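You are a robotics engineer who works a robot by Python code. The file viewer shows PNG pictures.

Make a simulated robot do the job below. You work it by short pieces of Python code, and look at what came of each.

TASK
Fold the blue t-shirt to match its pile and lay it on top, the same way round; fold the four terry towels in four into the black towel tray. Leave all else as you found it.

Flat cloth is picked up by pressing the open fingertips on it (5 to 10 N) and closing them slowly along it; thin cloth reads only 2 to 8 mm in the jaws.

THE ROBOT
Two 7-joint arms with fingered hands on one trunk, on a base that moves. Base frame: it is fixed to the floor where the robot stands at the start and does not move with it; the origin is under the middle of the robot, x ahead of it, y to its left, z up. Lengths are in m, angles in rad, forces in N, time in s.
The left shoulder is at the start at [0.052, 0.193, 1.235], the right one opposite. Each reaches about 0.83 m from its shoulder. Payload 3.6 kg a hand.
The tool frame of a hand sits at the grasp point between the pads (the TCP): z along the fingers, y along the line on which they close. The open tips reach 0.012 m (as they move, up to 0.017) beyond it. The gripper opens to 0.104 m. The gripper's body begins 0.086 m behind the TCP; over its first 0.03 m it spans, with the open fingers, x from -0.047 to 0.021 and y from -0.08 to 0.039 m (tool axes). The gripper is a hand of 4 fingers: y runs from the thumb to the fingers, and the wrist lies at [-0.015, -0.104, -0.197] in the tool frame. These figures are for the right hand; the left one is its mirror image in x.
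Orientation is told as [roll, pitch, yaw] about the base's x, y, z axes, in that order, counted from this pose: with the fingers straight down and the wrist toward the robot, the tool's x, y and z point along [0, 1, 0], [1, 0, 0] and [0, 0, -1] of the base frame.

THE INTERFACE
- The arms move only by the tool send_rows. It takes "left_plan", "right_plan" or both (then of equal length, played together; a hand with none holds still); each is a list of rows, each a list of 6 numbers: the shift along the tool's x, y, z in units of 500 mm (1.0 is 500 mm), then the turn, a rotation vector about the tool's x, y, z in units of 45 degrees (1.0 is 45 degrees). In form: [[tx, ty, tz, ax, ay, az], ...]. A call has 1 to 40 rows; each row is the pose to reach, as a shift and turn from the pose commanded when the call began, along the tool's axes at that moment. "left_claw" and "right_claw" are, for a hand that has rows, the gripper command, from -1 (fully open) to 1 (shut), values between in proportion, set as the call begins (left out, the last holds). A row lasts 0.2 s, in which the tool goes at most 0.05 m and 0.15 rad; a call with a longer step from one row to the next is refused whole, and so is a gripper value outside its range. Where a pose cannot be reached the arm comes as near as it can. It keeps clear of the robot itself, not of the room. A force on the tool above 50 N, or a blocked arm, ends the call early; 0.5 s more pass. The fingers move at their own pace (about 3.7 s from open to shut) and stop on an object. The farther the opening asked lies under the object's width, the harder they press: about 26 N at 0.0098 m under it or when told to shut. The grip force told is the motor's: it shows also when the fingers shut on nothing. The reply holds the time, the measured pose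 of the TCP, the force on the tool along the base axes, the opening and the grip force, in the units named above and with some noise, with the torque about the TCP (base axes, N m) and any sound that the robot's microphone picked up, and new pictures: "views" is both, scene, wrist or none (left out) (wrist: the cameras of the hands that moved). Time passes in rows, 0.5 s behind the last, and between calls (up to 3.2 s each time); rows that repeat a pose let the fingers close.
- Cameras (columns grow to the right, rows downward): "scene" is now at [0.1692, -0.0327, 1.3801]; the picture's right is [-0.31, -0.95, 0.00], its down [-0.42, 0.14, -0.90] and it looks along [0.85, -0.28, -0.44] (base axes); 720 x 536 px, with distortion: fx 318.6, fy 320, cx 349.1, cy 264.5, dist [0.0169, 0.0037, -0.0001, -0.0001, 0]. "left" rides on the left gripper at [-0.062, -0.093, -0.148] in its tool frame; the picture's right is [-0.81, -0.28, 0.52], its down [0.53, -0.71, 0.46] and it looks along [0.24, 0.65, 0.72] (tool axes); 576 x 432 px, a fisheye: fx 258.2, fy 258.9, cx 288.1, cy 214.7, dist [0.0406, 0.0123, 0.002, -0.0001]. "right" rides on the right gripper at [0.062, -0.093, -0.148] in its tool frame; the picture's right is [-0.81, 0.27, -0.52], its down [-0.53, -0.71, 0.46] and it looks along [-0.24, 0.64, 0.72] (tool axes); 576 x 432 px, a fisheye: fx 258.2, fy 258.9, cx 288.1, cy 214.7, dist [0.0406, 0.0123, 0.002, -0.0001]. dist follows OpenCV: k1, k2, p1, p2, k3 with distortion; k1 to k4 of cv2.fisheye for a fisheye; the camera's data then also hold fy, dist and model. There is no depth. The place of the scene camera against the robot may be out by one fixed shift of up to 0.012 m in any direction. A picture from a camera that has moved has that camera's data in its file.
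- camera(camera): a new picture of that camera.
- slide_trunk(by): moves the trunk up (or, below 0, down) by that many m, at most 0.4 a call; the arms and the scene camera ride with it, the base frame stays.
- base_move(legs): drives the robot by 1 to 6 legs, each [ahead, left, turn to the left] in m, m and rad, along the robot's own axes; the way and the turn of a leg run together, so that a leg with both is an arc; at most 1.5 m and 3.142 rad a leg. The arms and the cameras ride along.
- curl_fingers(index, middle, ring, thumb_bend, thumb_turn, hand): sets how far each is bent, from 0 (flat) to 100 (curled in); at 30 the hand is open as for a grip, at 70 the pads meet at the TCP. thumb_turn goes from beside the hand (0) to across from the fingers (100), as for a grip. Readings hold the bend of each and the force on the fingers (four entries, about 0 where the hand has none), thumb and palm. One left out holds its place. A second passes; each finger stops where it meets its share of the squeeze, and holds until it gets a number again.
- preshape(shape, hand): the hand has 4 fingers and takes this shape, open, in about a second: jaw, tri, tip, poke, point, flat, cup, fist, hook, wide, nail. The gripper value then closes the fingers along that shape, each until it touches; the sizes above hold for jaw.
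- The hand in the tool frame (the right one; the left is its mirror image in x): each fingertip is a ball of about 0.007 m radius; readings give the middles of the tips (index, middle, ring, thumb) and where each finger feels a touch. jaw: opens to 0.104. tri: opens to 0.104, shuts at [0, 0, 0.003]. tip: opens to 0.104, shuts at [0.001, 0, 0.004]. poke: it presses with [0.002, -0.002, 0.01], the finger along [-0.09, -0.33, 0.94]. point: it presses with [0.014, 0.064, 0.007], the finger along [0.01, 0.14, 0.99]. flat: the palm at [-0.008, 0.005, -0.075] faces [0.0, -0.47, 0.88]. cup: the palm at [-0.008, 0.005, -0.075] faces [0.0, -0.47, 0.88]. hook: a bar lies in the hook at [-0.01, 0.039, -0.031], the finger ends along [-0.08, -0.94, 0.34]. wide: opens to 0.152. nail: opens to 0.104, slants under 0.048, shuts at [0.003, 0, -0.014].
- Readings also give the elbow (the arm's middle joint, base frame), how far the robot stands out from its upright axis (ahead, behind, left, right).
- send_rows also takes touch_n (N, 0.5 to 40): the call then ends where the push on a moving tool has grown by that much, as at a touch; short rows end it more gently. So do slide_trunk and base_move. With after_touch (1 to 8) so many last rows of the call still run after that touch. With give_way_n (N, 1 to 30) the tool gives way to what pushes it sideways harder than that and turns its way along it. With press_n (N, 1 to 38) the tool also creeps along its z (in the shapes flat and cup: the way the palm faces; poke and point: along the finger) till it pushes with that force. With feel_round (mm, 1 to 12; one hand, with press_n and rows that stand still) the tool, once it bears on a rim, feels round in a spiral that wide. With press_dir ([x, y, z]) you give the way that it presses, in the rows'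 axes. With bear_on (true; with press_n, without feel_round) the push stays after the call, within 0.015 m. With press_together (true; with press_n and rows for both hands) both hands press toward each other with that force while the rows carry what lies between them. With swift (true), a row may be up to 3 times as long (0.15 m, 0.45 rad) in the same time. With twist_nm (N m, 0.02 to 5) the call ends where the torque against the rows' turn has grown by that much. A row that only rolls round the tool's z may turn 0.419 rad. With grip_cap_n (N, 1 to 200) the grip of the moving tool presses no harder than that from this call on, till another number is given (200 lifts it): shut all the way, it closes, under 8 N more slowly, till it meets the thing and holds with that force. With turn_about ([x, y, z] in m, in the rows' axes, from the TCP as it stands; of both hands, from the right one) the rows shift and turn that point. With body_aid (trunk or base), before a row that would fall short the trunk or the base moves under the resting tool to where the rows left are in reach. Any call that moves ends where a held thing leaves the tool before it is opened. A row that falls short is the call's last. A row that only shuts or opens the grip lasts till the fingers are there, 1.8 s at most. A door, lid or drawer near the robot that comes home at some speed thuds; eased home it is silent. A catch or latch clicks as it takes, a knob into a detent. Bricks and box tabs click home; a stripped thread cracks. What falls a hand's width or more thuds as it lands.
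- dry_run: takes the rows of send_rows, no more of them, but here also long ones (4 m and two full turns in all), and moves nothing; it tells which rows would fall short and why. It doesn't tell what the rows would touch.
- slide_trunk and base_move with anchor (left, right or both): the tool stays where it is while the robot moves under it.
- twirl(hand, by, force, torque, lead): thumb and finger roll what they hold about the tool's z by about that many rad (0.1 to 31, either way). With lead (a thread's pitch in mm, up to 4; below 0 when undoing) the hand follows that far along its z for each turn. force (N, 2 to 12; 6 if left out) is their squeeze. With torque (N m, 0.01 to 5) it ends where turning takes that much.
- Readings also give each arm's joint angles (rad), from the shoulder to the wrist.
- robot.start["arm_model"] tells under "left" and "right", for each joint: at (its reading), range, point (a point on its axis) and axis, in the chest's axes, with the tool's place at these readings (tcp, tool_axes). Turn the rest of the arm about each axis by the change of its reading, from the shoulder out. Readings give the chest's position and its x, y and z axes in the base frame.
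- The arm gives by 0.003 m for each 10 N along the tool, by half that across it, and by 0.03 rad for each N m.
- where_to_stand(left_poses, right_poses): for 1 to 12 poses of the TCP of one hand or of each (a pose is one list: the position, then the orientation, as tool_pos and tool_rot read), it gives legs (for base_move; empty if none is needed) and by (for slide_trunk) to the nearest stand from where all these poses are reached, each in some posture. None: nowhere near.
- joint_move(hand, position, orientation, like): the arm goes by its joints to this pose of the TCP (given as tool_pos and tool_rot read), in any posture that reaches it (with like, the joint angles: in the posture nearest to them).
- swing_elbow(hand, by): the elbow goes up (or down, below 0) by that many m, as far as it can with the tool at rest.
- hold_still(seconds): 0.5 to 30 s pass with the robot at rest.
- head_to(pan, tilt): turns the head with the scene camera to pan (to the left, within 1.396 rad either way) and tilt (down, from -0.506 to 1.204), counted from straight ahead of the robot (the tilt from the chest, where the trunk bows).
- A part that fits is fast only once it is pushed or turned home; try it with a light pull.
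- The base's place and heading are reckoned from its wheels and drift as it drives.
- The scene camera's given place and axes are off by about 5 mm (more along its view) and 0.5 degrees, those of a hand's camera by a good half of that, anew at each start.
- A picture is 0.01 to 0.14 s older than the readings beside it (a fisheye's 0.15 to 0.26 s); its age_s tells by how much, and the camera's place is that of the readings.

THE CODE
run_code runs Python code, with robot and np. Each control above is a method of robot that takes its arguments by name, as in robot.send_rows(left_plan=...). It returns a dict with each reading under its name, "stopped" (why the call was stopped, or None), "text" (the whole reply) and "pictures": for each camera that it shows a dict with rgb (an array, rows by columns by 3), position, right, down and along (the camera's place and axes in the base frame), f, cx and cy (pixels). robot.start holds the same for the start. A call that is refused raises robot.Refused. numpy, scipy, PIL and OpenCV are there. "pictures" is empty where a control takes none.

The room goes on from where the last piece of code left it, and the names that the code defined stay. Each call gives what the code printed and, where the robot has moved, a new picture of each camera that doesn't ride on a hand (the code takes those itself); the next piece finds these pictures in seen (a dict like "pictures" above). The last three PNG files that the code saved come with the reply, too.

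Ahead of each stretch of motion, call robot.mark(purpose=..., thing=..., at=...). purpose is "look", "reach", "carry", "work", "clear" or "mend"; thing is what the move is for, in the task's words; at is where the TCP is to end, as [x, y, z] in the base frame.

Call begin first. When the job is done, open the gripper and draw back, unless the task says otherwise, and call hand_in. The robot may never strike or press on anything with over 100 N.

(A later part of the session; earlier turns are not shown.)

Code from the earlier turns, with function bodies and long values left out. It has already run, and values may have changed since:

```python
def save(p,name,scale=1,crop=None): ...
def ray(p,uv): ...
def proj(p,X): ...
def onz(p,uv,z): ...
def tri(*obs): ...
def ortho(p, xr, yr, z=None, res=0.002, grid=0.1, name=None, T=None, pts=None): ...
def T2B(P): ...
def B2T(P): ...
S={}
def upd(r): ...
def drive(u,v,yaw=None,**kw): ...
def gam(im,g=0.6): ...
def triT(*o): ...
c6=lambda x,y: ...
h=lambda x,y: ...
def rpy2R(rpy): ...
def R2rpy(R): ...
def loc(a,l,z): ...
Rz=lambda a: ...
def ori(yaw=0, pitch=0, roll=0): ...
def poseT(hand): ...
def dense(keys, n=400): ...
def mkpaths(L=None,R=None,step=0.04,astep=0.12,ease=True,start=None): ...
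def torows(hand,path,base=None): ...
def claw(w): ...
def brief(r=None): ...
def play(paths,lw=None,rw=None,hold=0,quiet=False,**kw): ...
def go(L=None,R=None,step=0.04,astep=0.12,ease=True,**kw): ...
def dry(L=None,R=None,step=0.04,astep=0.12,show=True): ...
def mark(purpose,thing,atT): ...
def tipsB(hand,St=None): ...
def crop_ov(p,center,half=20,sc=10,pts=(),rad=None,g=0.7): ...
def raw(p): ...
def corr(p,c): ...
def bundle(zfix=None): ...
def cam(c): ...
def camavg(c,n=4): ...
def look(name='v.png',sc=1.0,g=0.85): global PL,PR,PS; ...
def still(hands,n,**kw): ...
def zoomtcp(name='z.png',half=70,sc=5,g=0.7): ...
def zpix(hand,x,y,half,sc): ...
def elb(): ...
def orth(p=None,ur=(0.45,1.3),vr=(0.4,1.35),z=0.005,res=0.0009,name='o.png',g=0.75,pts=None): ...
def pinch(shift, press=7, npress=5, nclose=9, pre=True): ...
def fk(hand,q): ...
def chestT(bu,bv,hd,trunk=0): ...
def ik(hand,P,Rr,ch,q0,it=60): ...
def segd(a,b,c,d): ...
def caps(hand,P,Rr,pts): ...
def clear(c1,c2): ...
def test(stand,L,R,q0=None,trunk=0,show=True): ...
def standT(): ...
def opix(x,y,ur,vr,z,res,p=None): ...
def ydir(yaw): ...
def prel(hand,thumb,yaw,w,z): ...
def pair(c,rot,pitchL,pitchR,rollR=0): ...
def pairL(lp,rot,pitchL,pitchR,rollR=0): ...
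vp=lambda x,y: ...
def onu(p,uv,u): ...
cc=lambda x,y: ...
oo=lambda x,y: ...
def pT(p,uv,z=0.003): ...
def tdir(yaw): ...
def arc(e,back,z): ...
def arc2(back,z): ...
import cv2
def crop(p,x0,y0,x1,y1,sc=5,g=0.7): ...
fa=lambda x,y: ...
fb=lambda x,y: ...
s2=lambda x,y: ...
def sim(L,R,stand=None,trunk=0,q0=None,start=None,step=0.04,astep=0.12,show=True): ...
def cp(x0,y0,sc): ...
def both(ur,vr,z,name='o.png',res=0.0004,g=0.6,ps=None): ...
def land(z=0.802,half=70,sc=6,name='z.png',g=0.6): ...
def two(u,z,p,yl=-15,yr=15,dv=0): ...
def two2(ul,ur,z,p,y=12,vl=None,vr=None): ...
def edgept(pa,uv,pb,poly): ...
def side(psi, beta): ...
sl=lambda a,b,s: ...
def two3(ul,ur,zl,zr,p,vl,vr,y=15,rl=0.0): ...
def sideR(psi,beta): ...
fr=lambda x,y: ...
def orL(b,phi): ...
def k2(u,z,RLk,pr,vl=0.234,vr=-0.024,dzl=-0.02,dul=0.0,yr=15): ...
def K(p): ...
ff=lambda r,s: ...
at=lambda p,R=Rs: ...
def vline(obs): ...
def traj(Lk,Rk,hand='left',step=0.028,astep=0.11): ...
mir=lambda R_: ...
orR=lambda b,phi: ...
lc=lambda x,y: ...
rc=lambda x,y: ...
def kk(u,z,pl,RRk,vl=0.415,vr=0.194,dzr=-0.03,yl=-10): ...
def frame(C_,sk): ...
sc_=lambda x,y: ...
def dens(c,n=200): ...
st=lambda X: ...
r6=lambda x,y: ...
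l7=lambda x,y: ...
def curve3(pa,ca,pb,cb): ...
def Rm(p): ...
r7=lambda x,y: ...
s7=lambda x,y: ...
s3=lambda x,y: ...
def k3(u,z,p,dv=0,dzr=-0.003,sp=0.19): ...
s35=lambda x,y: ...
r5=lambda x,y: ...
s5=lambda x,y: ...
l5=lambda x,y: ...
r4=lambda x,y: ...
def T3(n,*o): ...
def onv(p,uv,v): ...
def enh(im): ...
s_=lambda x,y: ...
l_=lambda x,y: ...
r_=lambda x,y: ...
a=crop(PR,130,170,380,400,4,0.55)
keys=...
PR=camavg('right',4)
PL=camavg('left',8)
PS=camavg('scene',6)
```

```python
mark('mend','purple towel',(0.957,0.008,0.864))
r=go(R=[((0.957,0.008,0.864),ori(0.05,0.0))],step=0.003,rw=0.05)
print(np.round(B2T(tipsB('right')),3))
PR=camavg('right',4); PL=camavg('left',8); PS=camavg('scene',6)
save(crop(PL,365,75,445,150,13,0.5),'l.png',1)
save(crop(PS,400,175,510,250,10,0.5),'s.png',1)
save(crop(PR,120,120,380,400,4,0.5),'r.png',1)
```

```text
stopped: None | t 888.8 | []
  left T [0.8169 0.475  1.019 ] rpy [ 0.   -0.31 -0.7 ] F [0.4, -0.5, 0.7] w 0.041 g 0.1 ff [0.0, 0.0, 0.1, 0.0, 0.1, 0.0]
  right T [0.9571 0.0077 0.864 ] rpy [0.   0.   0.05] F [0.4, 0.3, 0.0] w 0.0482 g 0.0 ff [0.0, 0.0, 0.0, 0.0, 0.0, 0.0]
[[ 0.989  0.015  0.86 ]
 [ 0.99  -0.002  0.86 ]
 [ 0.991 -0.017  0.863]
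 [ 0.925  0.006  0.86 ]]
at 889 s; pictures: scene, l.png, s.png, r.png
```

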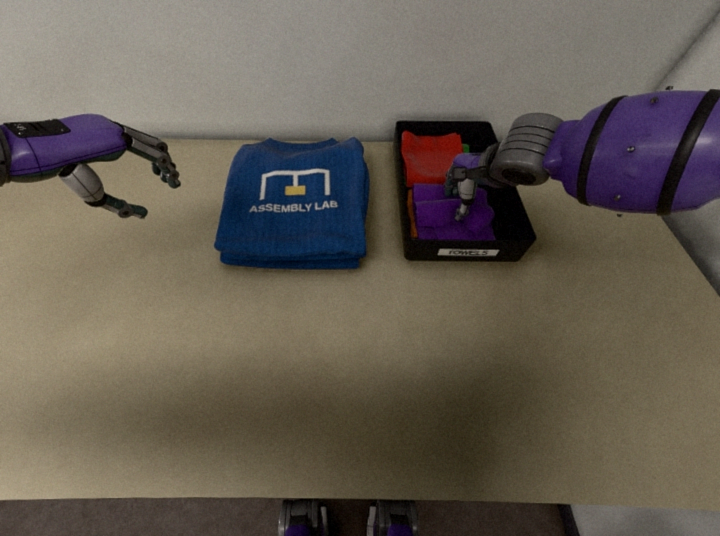

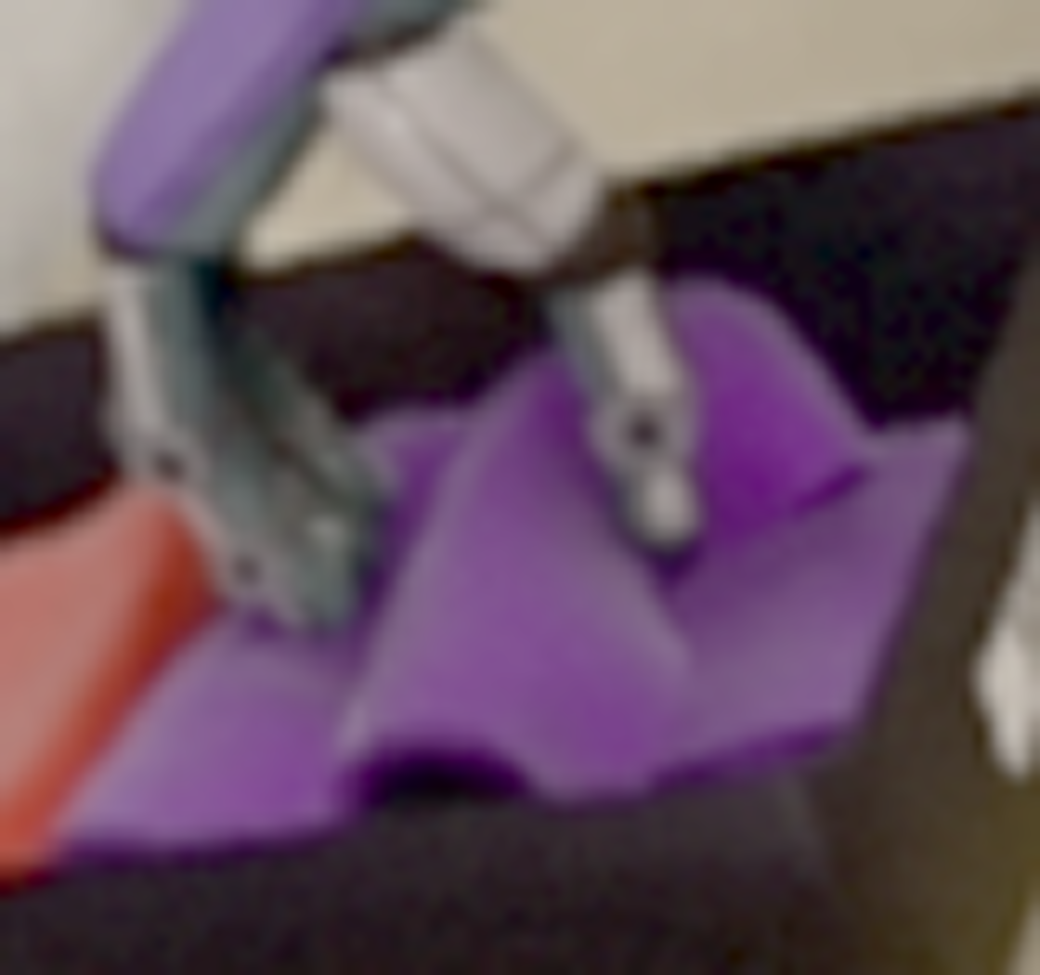

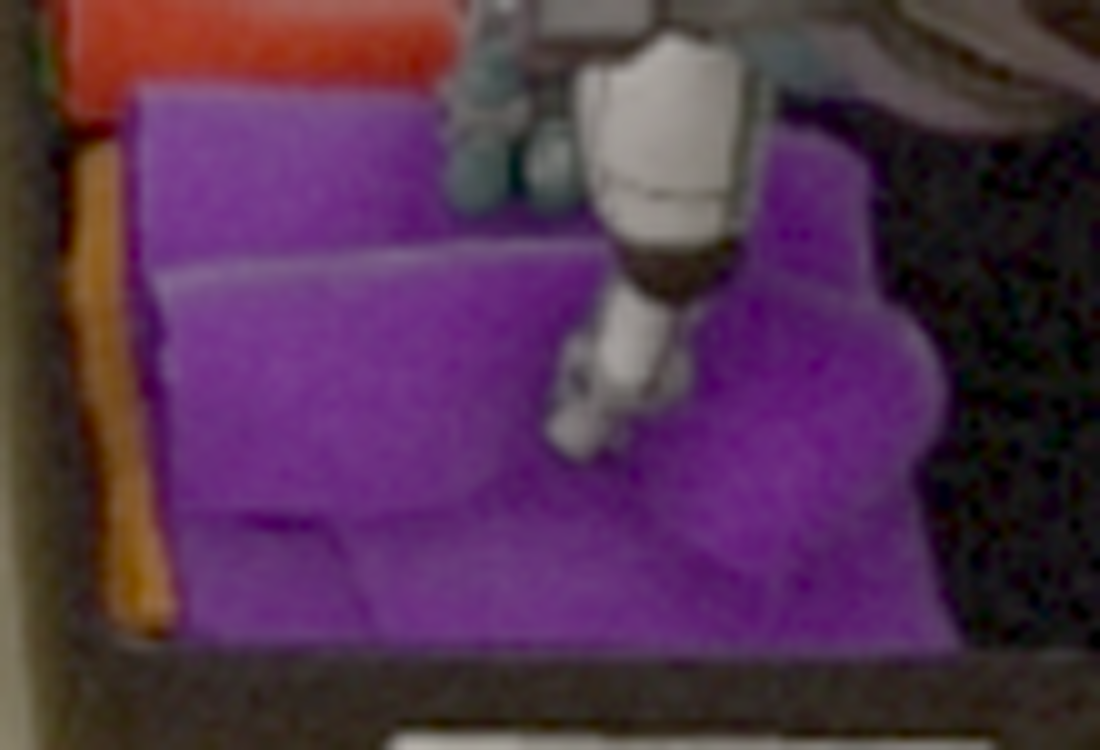

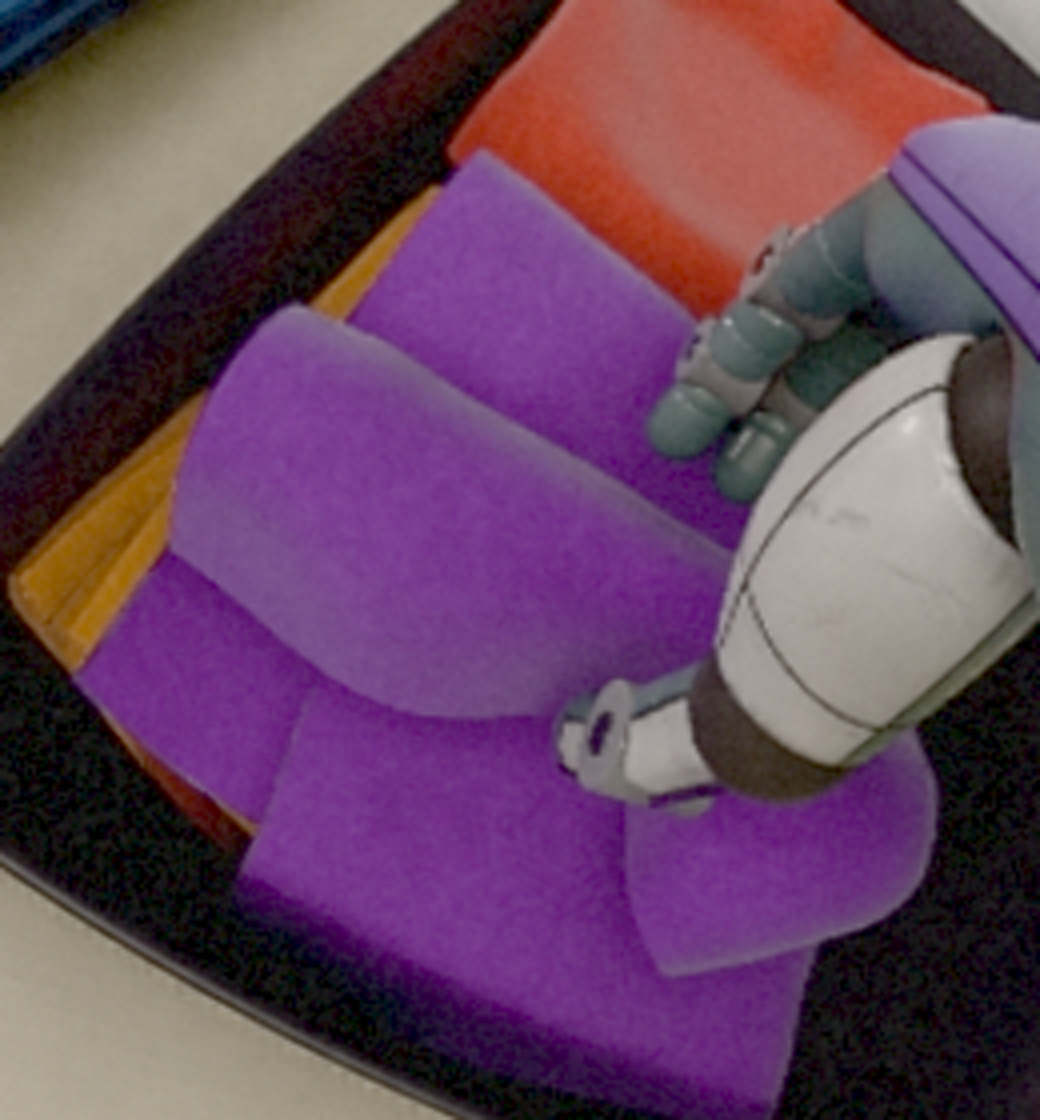

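```python
def onu(p,uv,u):
    o=B2T(p['position']); q=B2T(p['position']+ray(p,uv)[0]); dd=q-o; return o+dd*(u-o[0])/dd[0]
for u in (0.945,0.955,0.965):
    print(u,'scene',[np.round(onu(PS,s_(*q),u),3).tolist() for q in [(400,250),(500,240),(590,238)]])
    print(u,'right',[np.round(onu(PR,r_(*q),u),3).tolist() for q in [(450,395),(560,455),(640,505),(720,552)]])
    print(u,'left ',[np.round(onu(PL,l_(*q),u),3).tolist() for q in [(390,640),(430,520),(480,400),(540,352)]])
for q in [(170,548),(310,675),(400,710),(480,718),(550,714),(628,830),(668,975)]: print(q,np.round(pT(PR,r_(*q),0.042),3))
print(robot.send_rows.__doc__)
print({k:v for k,v in S.items() if 'right' in k and k!='pictures'})
```

```text
0.945 scene [[0.945, 0.045, 0.884], [0.945, 0.027, 0.886], [0.945, 0.01, 0.887]]
0.945 right [[0.945, 0.06, 0.889], [0.945, 0.042, 0.892], [0.945, 0.028, 0.893], [0.945, 0.014, 0.894]]
0.945 left  [[0.945, 0.075, 0.882], [0.945, 0.047, 0.887], [0.945, 0.014, 0.891], [0.945, -0.014, 0.884]]
0.955 scene [[0.955, 0.041, 0.874], [0.955, 0.023, 0.877], [0.955, 0.005, 0.877]]
0.955 right [[0.955, 0.059, 0.874], [0.955, 0.039, 0.878], [0.955, 0.024, 0.879], [0.955, 0.008, 0.88]]
0.955 left  [[0.955, 0.059, 0.873], [0.955, 0.03, 0.878], [0.955, -0.004, 0.882], [0.955, -0.033, 0.875]]
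0.965 scene [[0.965, 0.037, 0.864], [0.965, 0.018, 0.867], [0.965, 0.001, 0.867]]
0.965 right [[0.965, 0.058, 0.859], [0.965, 0.036, 0.863], [0.965, 0.019, 0.864], [0.965, 0.002, 0.866]]
0.965 left  [[0.965, 0.043, 0.863], [0.965, 0.013, 0.869], [0.965, -0.023, 0.873], [0.965, -0.053, 0.865]]
(170, 548) [0.919 0.084 0.841]
(310, 675) [0.914 0.052 0.841]
(400, 710) [0.917 0.036 0.841]
(480, 718) [0.924 0.023 0.841]
(550, 714) [0.931 0.011 0.841]
(628, 830) [ 0.919 -0.012  0.841]
(668, 975) [ 0.897 -0.029  0.841]
None
{'right_tool_pos': [0.9196, 0.2655, 0.864], 'right_tool_rot': [0.003, 0.0, 0.321], 'right_force': [0.4, 0.3, 0.0], 'right_torque': [-0.04, 0.06, 0.01], 'right_width': 0.0482, 'right_gripper_force': 0.0, 'right_shape': 'jaw', 'right_bend': [51.0, 51.0, 51.0, 52.0, 100.0], 'right_finger forces': [0.0, 0.0, 0.0, 0.0, 0.0, 0.0], 'right_fingertips': [[0.0061, 0.032, 0.0038], [-0.0109, 0.0319, 0.0035], [-0.0259, 0.0329, 0.0005], [-0.0002, -0.0326, 0.0035]], 'right_joint angles': [1.791, 0.792, -1.878, 1.532, 0.824, -0.738, 1.124], 'right_elbow': [0.671, 0.006, 1.183], "right joints allow a turn about the tool's z of": [1.92, -0.349], 'right_mean force': [0.31, 0.12, 1.12], 'right_touch': [None, None, None, [0.0782, -0.0681, -0.026]], 'stopped in row 8 (right hand)': 'the held thing left the tool; the commanded pose is now the measured one', 'stopped in row 1 (right hand)': 'the held thing left the tool; the commanded pose is now the measured one'}
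at 889 s; pictures: none, as the robot has not moved
```

```python
mark('mend','purple towel',(0.951,0.008,0.869))
r=go(R=[((0.951,0.008,0.869),ori(0.05,0.0))],step=0.003,rw=0.0,hold=6)
mark('mend','purple towel',(0.93,0.008,0.884))
r=go(R=[((0.947,0.008,0.884),ori(0.06,0.15)),((0.93,0.008,0.884),ori(0.08,0.36))],step=0.01,astep=0.08)
print(np.round(B2T(tipsB('right')),3), S['right_bend'])
PR=camavg('right',4); PL=camavg('left',8); PS=camavg('scene',6)
save(crop(PL,365,75,445,150,13,0.5),'l.png',1)
save(crop(PS,400,175,510,250,10,0.5),'s.png',1)
save(crop(PR,120,120,380,400,4,0.5),'r.png',1)
```

```text
stopped: None | t 891.3 | []
  left T [0.8169 0.475  1.019 ] rpy [ 0.   -0.31 -0.7 ] F [0.6, -0.3, 0.6] w 0.041 g 0.1 ff [0.1, 0.1, 0.2, 0.0, 0.0, 0.1]
  right T [0.9506 0.008  0.8686] rpy [-0.01  0.    0.05] F [0.5, 0.1, 0.1] w 0.0 g 26.1 ff [0.0, 0.0, 0.0, 0.1, 0.0, 0.1]
stopped: None | t 893.0 | []
  left T [0.8169 0.475  1.019 ] rpy [ 0.   -0.31 -0.7 ] F [0.5, -0.2, 0.6] w 0.041 g 0.1 ff [0.1, 0.1, 0.0, 0.0, 0.0, 0.0]
  right T [0.9302 0.0079 0.884 ] rpy [0.01 0.36 0.08] F [0.5, 0.3, 0.0] w 0.0 g 25.8 ff [0.0, 0.0, 0.1, 0.1, 0.0, 0.0]
[[ 0.932  0.014  0.878]
 [ 0.932 -0.002  0.877]
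 [ 0.934 -0.019  0.884]
 [ 0.914  0.008  0.886]] [69.0, 70.0, 71.0, 68.0, 100.0]
at 893 s; pictures: scene, l.png, s.png, r.png
```

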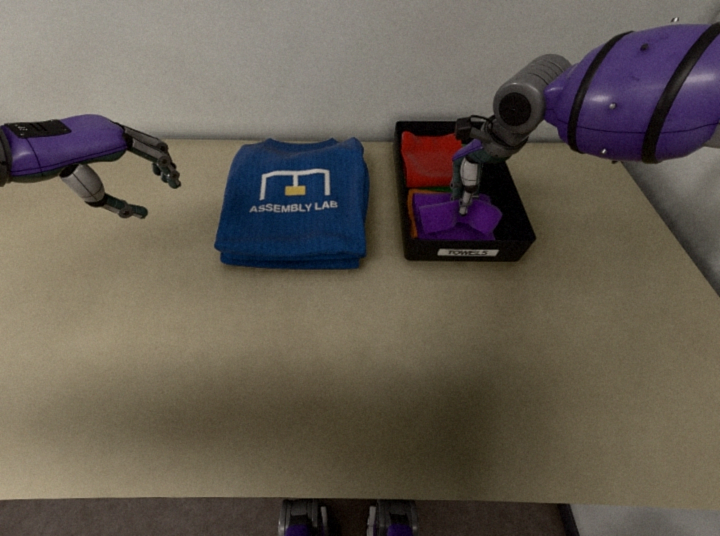

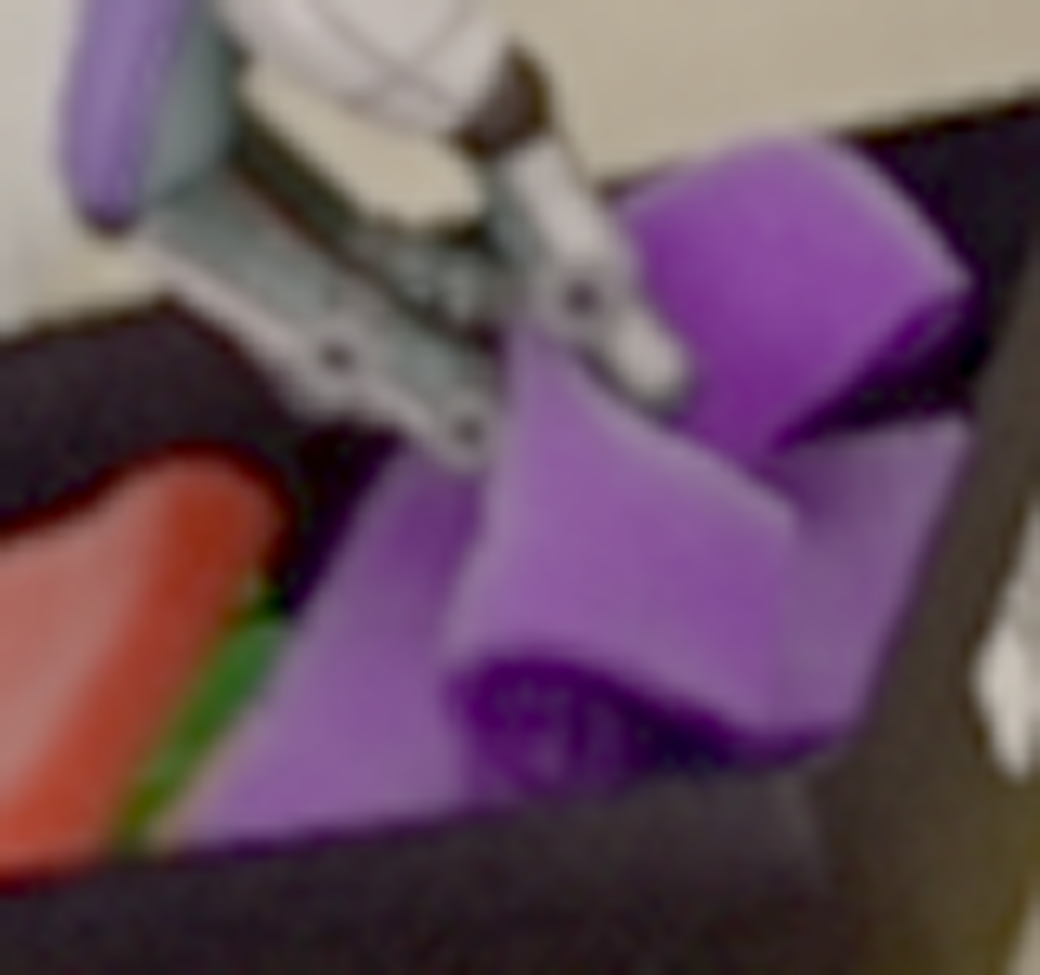

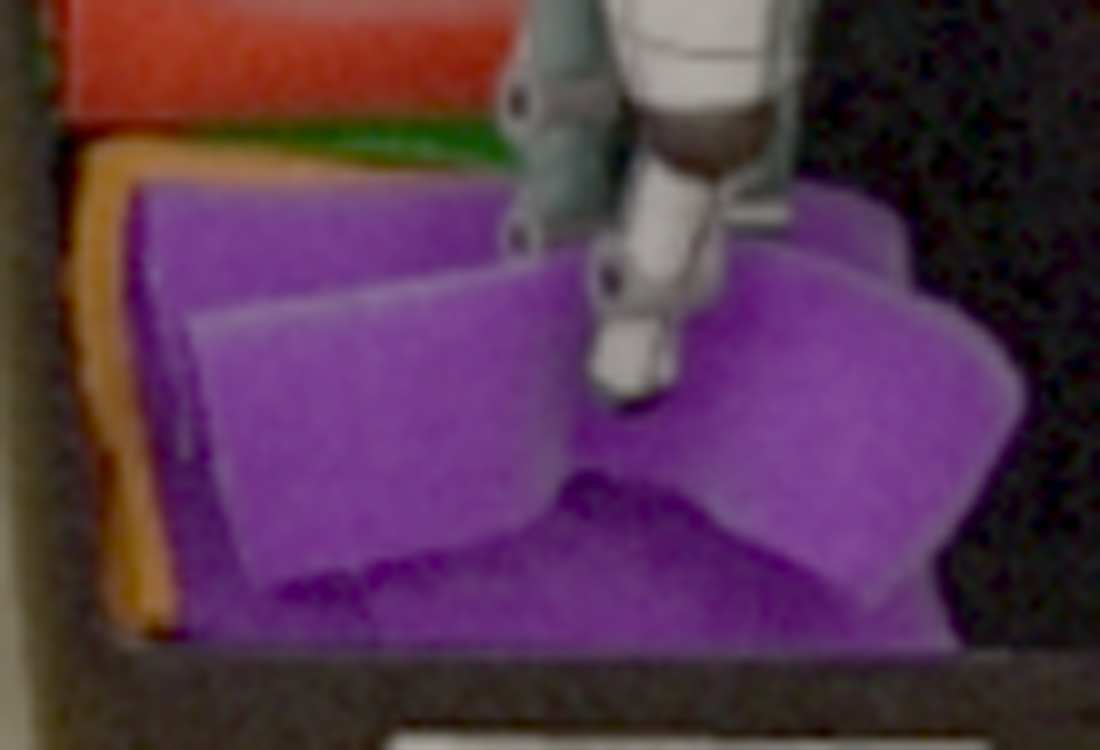

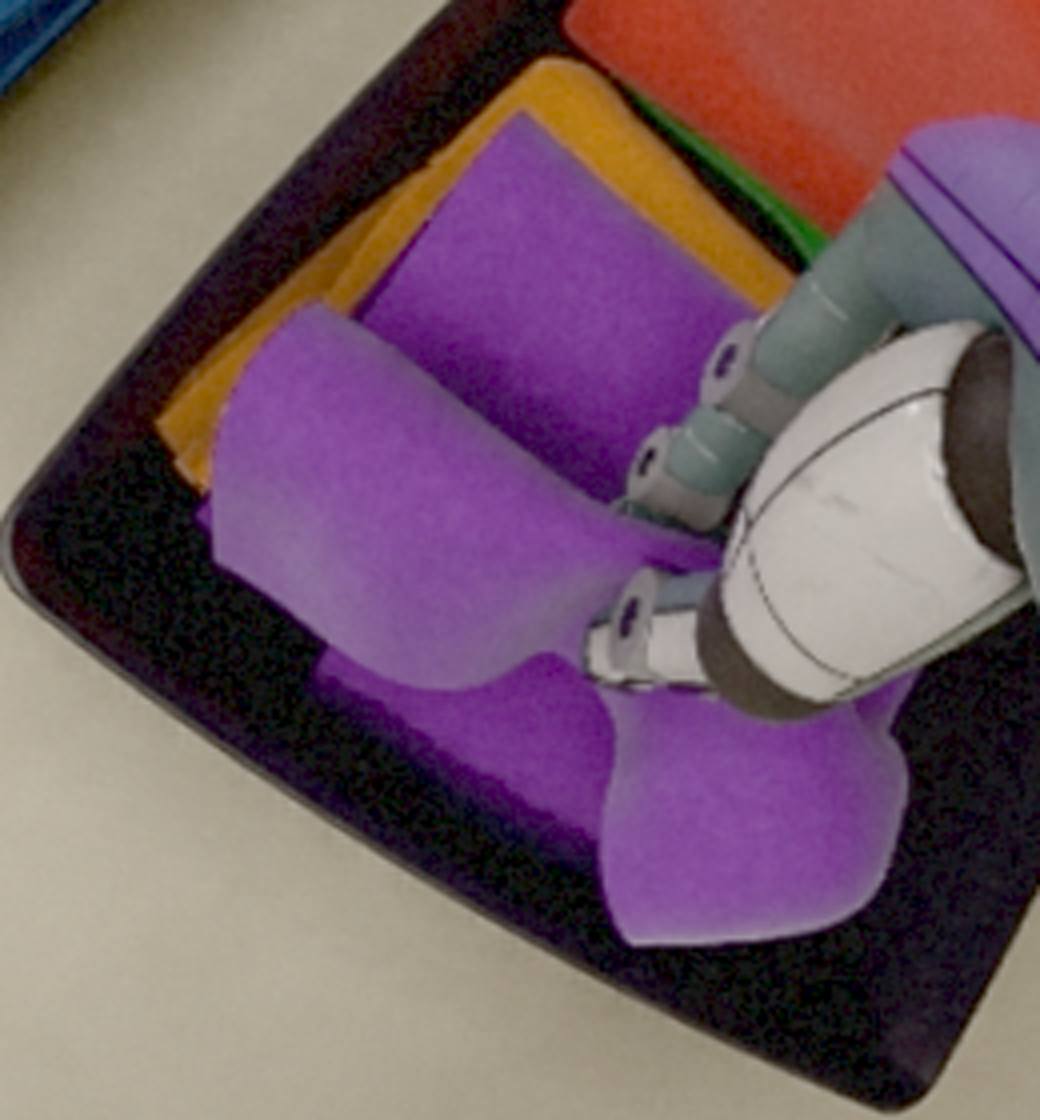

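```python
PR=camavg('right',8); PL=camavg('left',12); PS=camavg('scene',10)
T3('L4 left',(PS,s_(258,597)),(PR,r_(214,560)),(PL,l_(775,740)))
T3('L4 right',(PS,s_(872,612)),(PR,r_(630,943)),(PL,l_(972,280)))
T3('fold left',(PS,s_(140,185)),(PR,r_(523,112)),(PL,l_(185,838)))
curve3(PS,[s_(*q) for q in [(350,570),(450,548),(520,528),(560,490),(590,472),(630,480),(680,495),(740,540),(820,583)]],PR,[r_(*q) for q in [(214,560),(320,637),(380,675),(440,690),(490,680),(520,660),(550,653),(585,672),(608,705),(614,750),(602,830),(605,890),(630,943)]])
print('L1',np.round(pT(PR,r_(197,515),0.03),3),'L2',np.round(pT(PR,r_(310,685),0.03),3))
a=crop(PR,200,230,330,370,7,0.55)
save(np.hstack([a,enh(a)]),'r.png',0.9)
save(crop(PS,440,195,490,240,20,0.5),'s.png',1)
```

```text
L4 left [0.887 0.075 0.853] 0.9
L4 right [ 0.868 -0.029  0.873] 1.4
fold left [0.998 0.082 0.853] 2.1
[0.887 0.058 0.86 ] 0.2 16
[0.887 0.04  0.865] 0.6 33
[0.893 0.026 0.864] 0.4 47
[0.907 0.015 0.859] 0.4 62
[0.909 0.009 0.862] 0.5 68
[0.908 0.002 0.86 ] 0.3 74
[ 0.902 -0.006  0.863] 0.4 83
[ 0.885 -0.011  0.87 ] 0.3 99
[ 0.872 -0.022  0.873] 0.3 114
L1 [0.892 0.085 0.829] L2 [0.876 0.045 0.829]
at 893 s; pictures: r.png, s.png
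```

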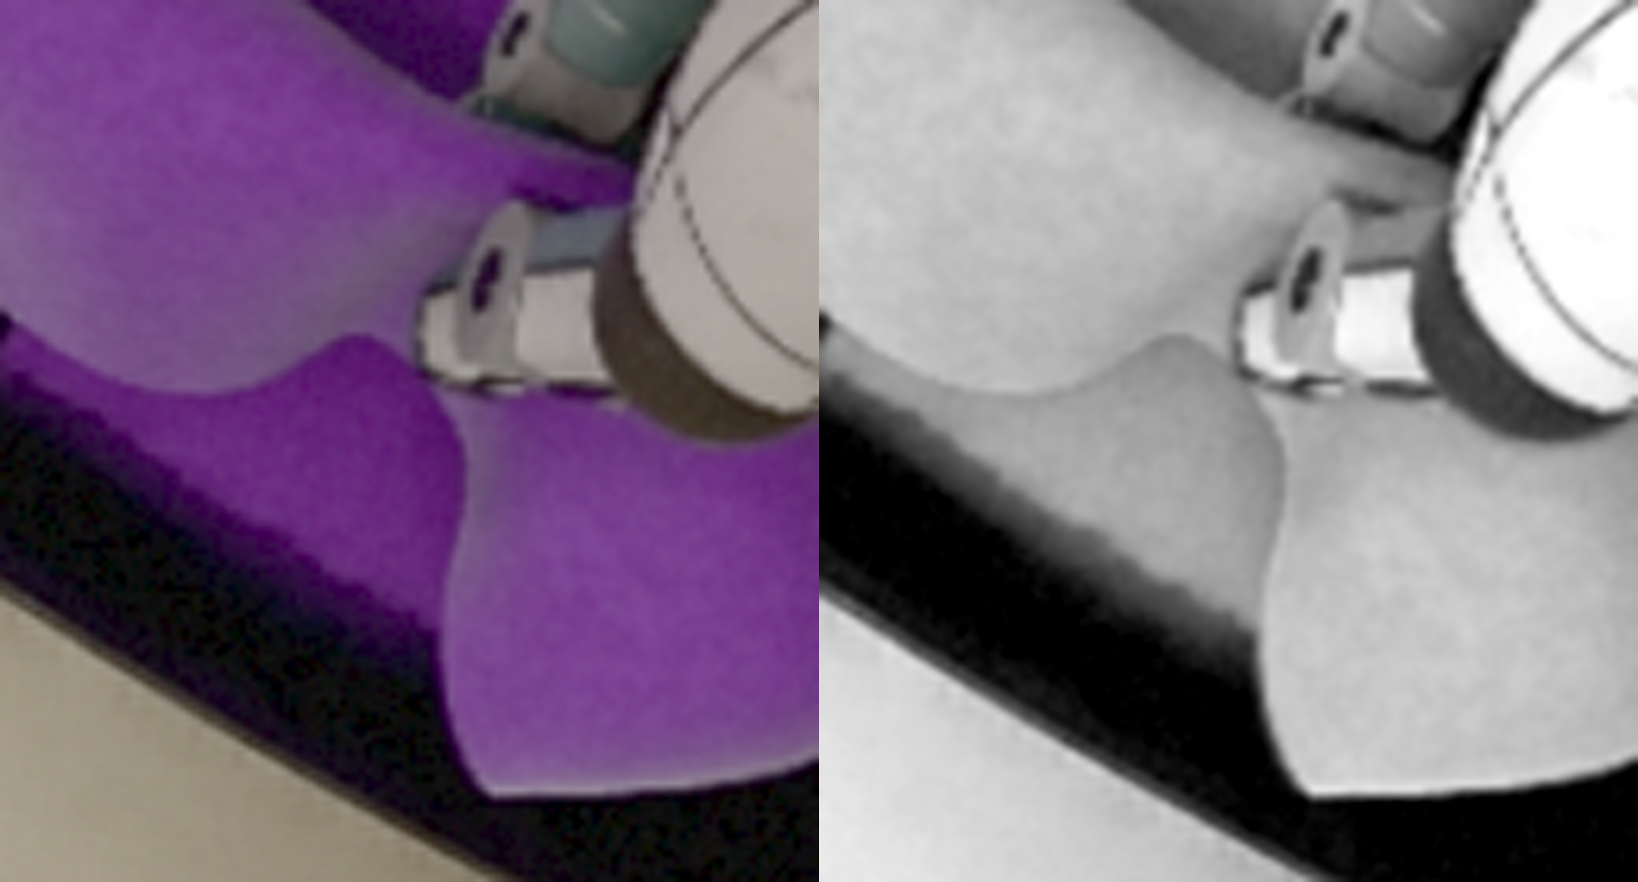

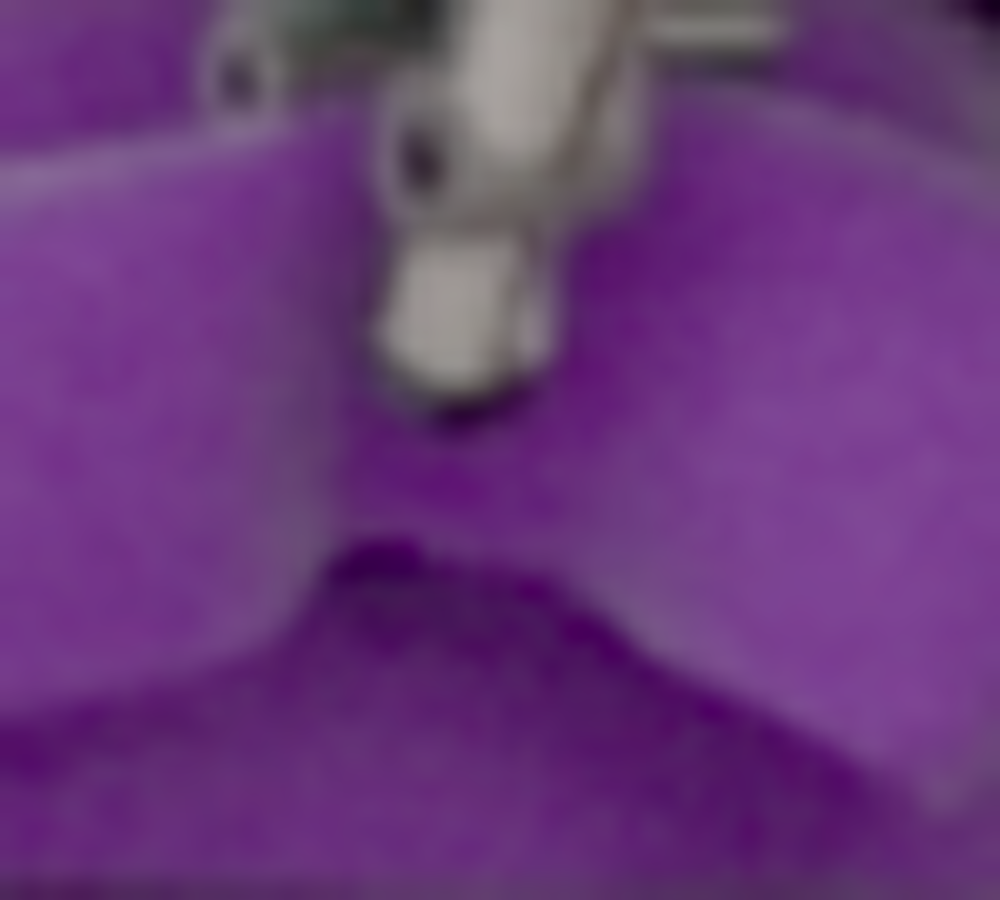

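```python
mark('mend','purple towel',(0.927,0.008,0.8515))
path=[((0.921,0.008,0.875),ori(0.08,0.36)),((0.921,0.008,0.864),ori(0.08,0.33)),((0.926,0.008,0.857),ori(0.06,0.13)),((0.927,0.008,0.8515),ori(0.04,-0.07))]
r=go(R=path,step=0.006,astep=0.06,hold=2)
print(np.round(B2T(tipsB('right')),3), S['right_bend'], S['right_touch'], S['right_torque'])
PR=camavg('right',4); PL=camavg('left',8); PS=camavg('scene',6)
save(crop(PL,365,75,445,150,13,0.5),'l.png',1)
save(crop(PS,400,175,510,250,10,0.5),'s.png',1)
save(crop(PR,120,120,380,400,4,0.5),'r.png',1)
```

```text
stopped: None | t 896.1 | []
  left T [0.8167 0.4751 1.019 ] rpy [ 0.   -0.31 -0.7 ] F [0.5, -0.3, 0.7] w 0.041 g 0.1 ff [0.0, 0.0, 0.0, 0.0, 0.0, 0.0]
  right T [0.9265 0.0091 0.8531] rpy [-0.   -0.07  0.04] F [-0.3, 0.0, 2.8] w 0.0 g 26.1 ff [0.0, 0.1, 0.0, 0.0, 0.0, 0.0]
[[ 0.933  0.017  0.849]
 [ 0.934 -0.     0.848]
 [ 0.929 -0.02   0.852]
 [ 0.913  0.01   0.849]] [67.0, 69.0, 71.0, 68.0, 100.0] [None, None, None, [0.0782, -0.0681, -0.026]] [-0.04, 0.13, 0.01]
at 896 s; pictures: scene, l.png, s.png, r.png
```

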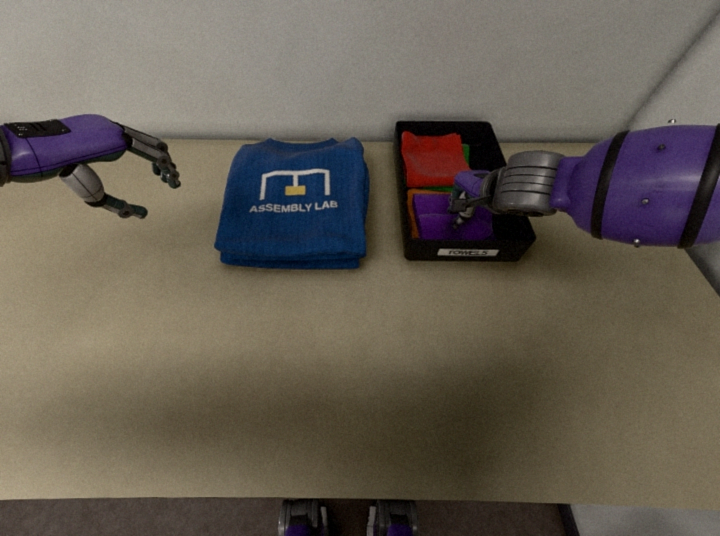

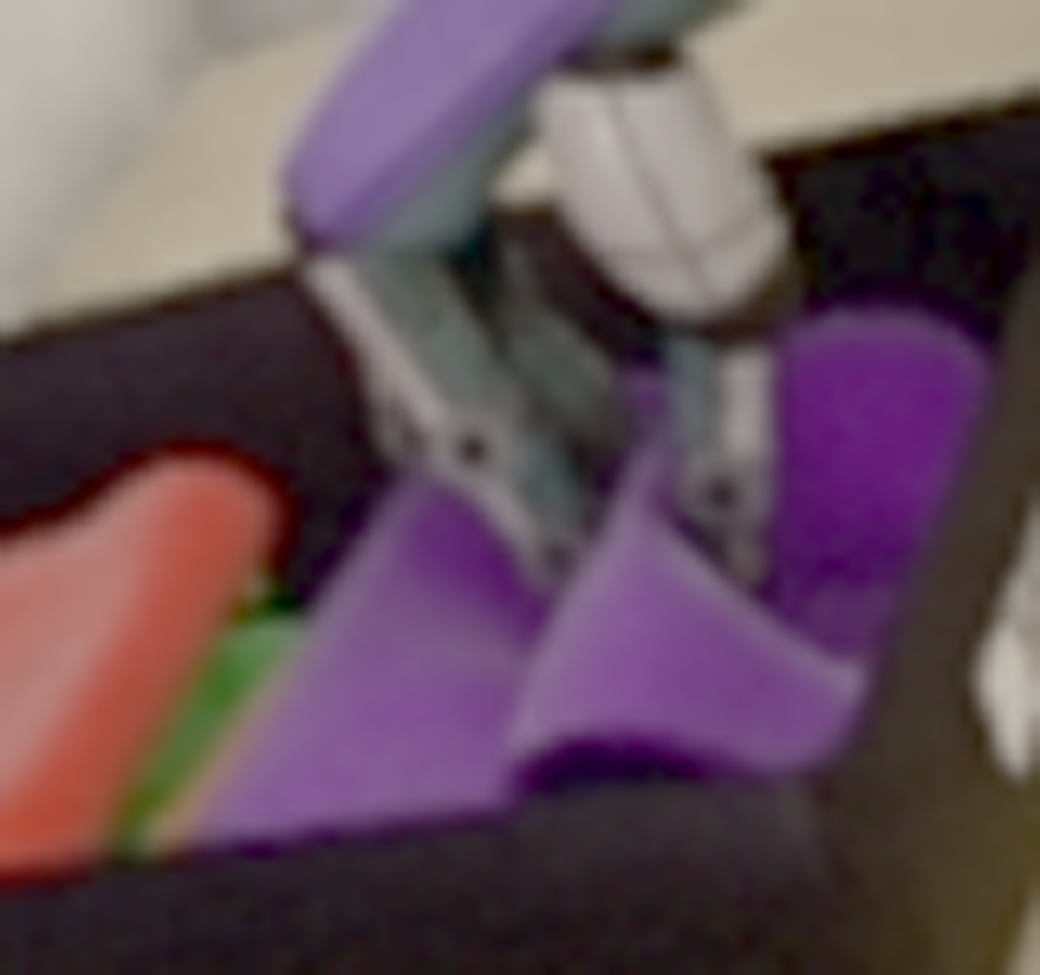

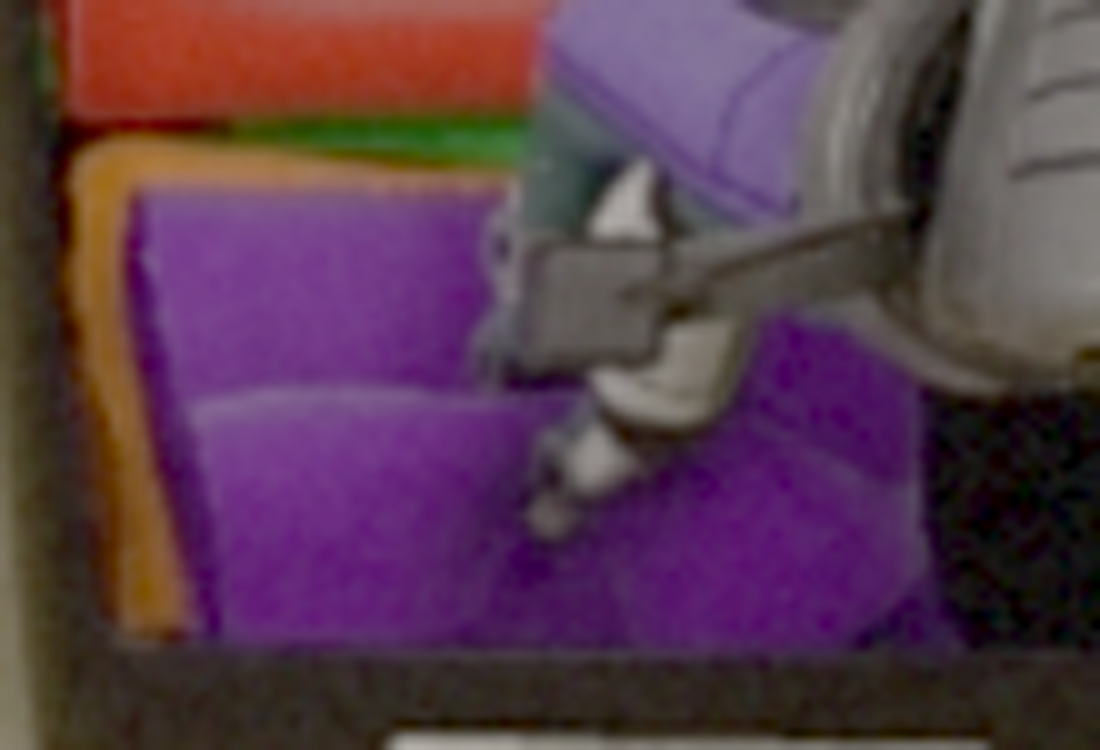

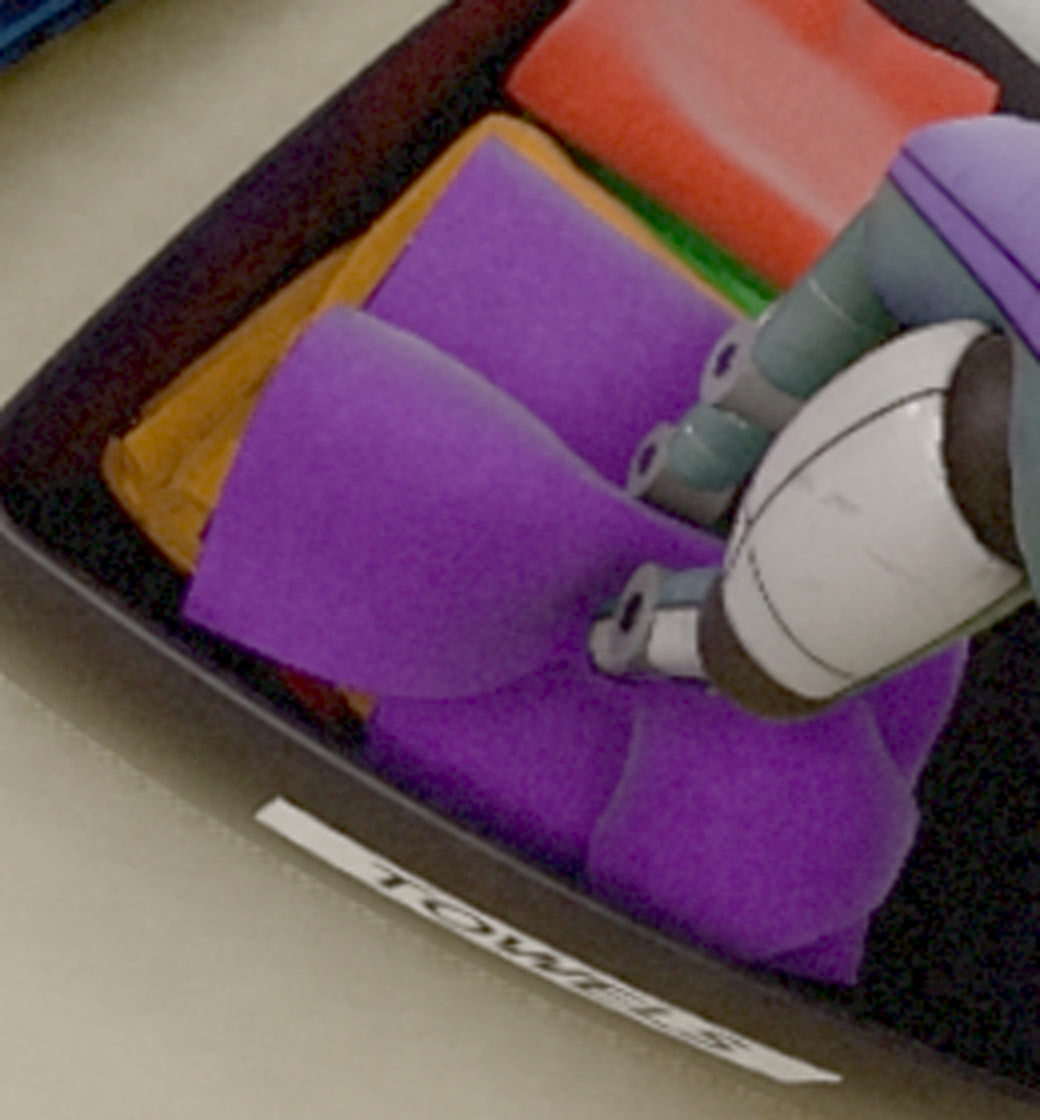

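```python
PR=camavg('right',16); PS=camavg('scene',14)
a=crop(PR,190,230,370,380,5,0.55)
def enh2(im,lo=15,hi=85):
    f=im.astype(float); y=f[...,0]*0.5+f[...,2]*0.5; m=(f[...,2]>1.5*f[...,1])
    y=cv2.GaussianBlur(y,(0,0),2); l_,h_=np.percentile(y[m],[3,99]); return np.repeat(np.clip((y-l_)/(h_-l_)*255,0,255).astype(np.uint8)[...,None],3,2)
save(np.hstack([a,enh2(a)]),'r.png',1)
b=crop(PS,430,205,500,245,13,0.5)
save(np.hstack([b,enh2(b)]),'s.png',1)
```

```text
at 896 s; pictures: r.png, s.png
```

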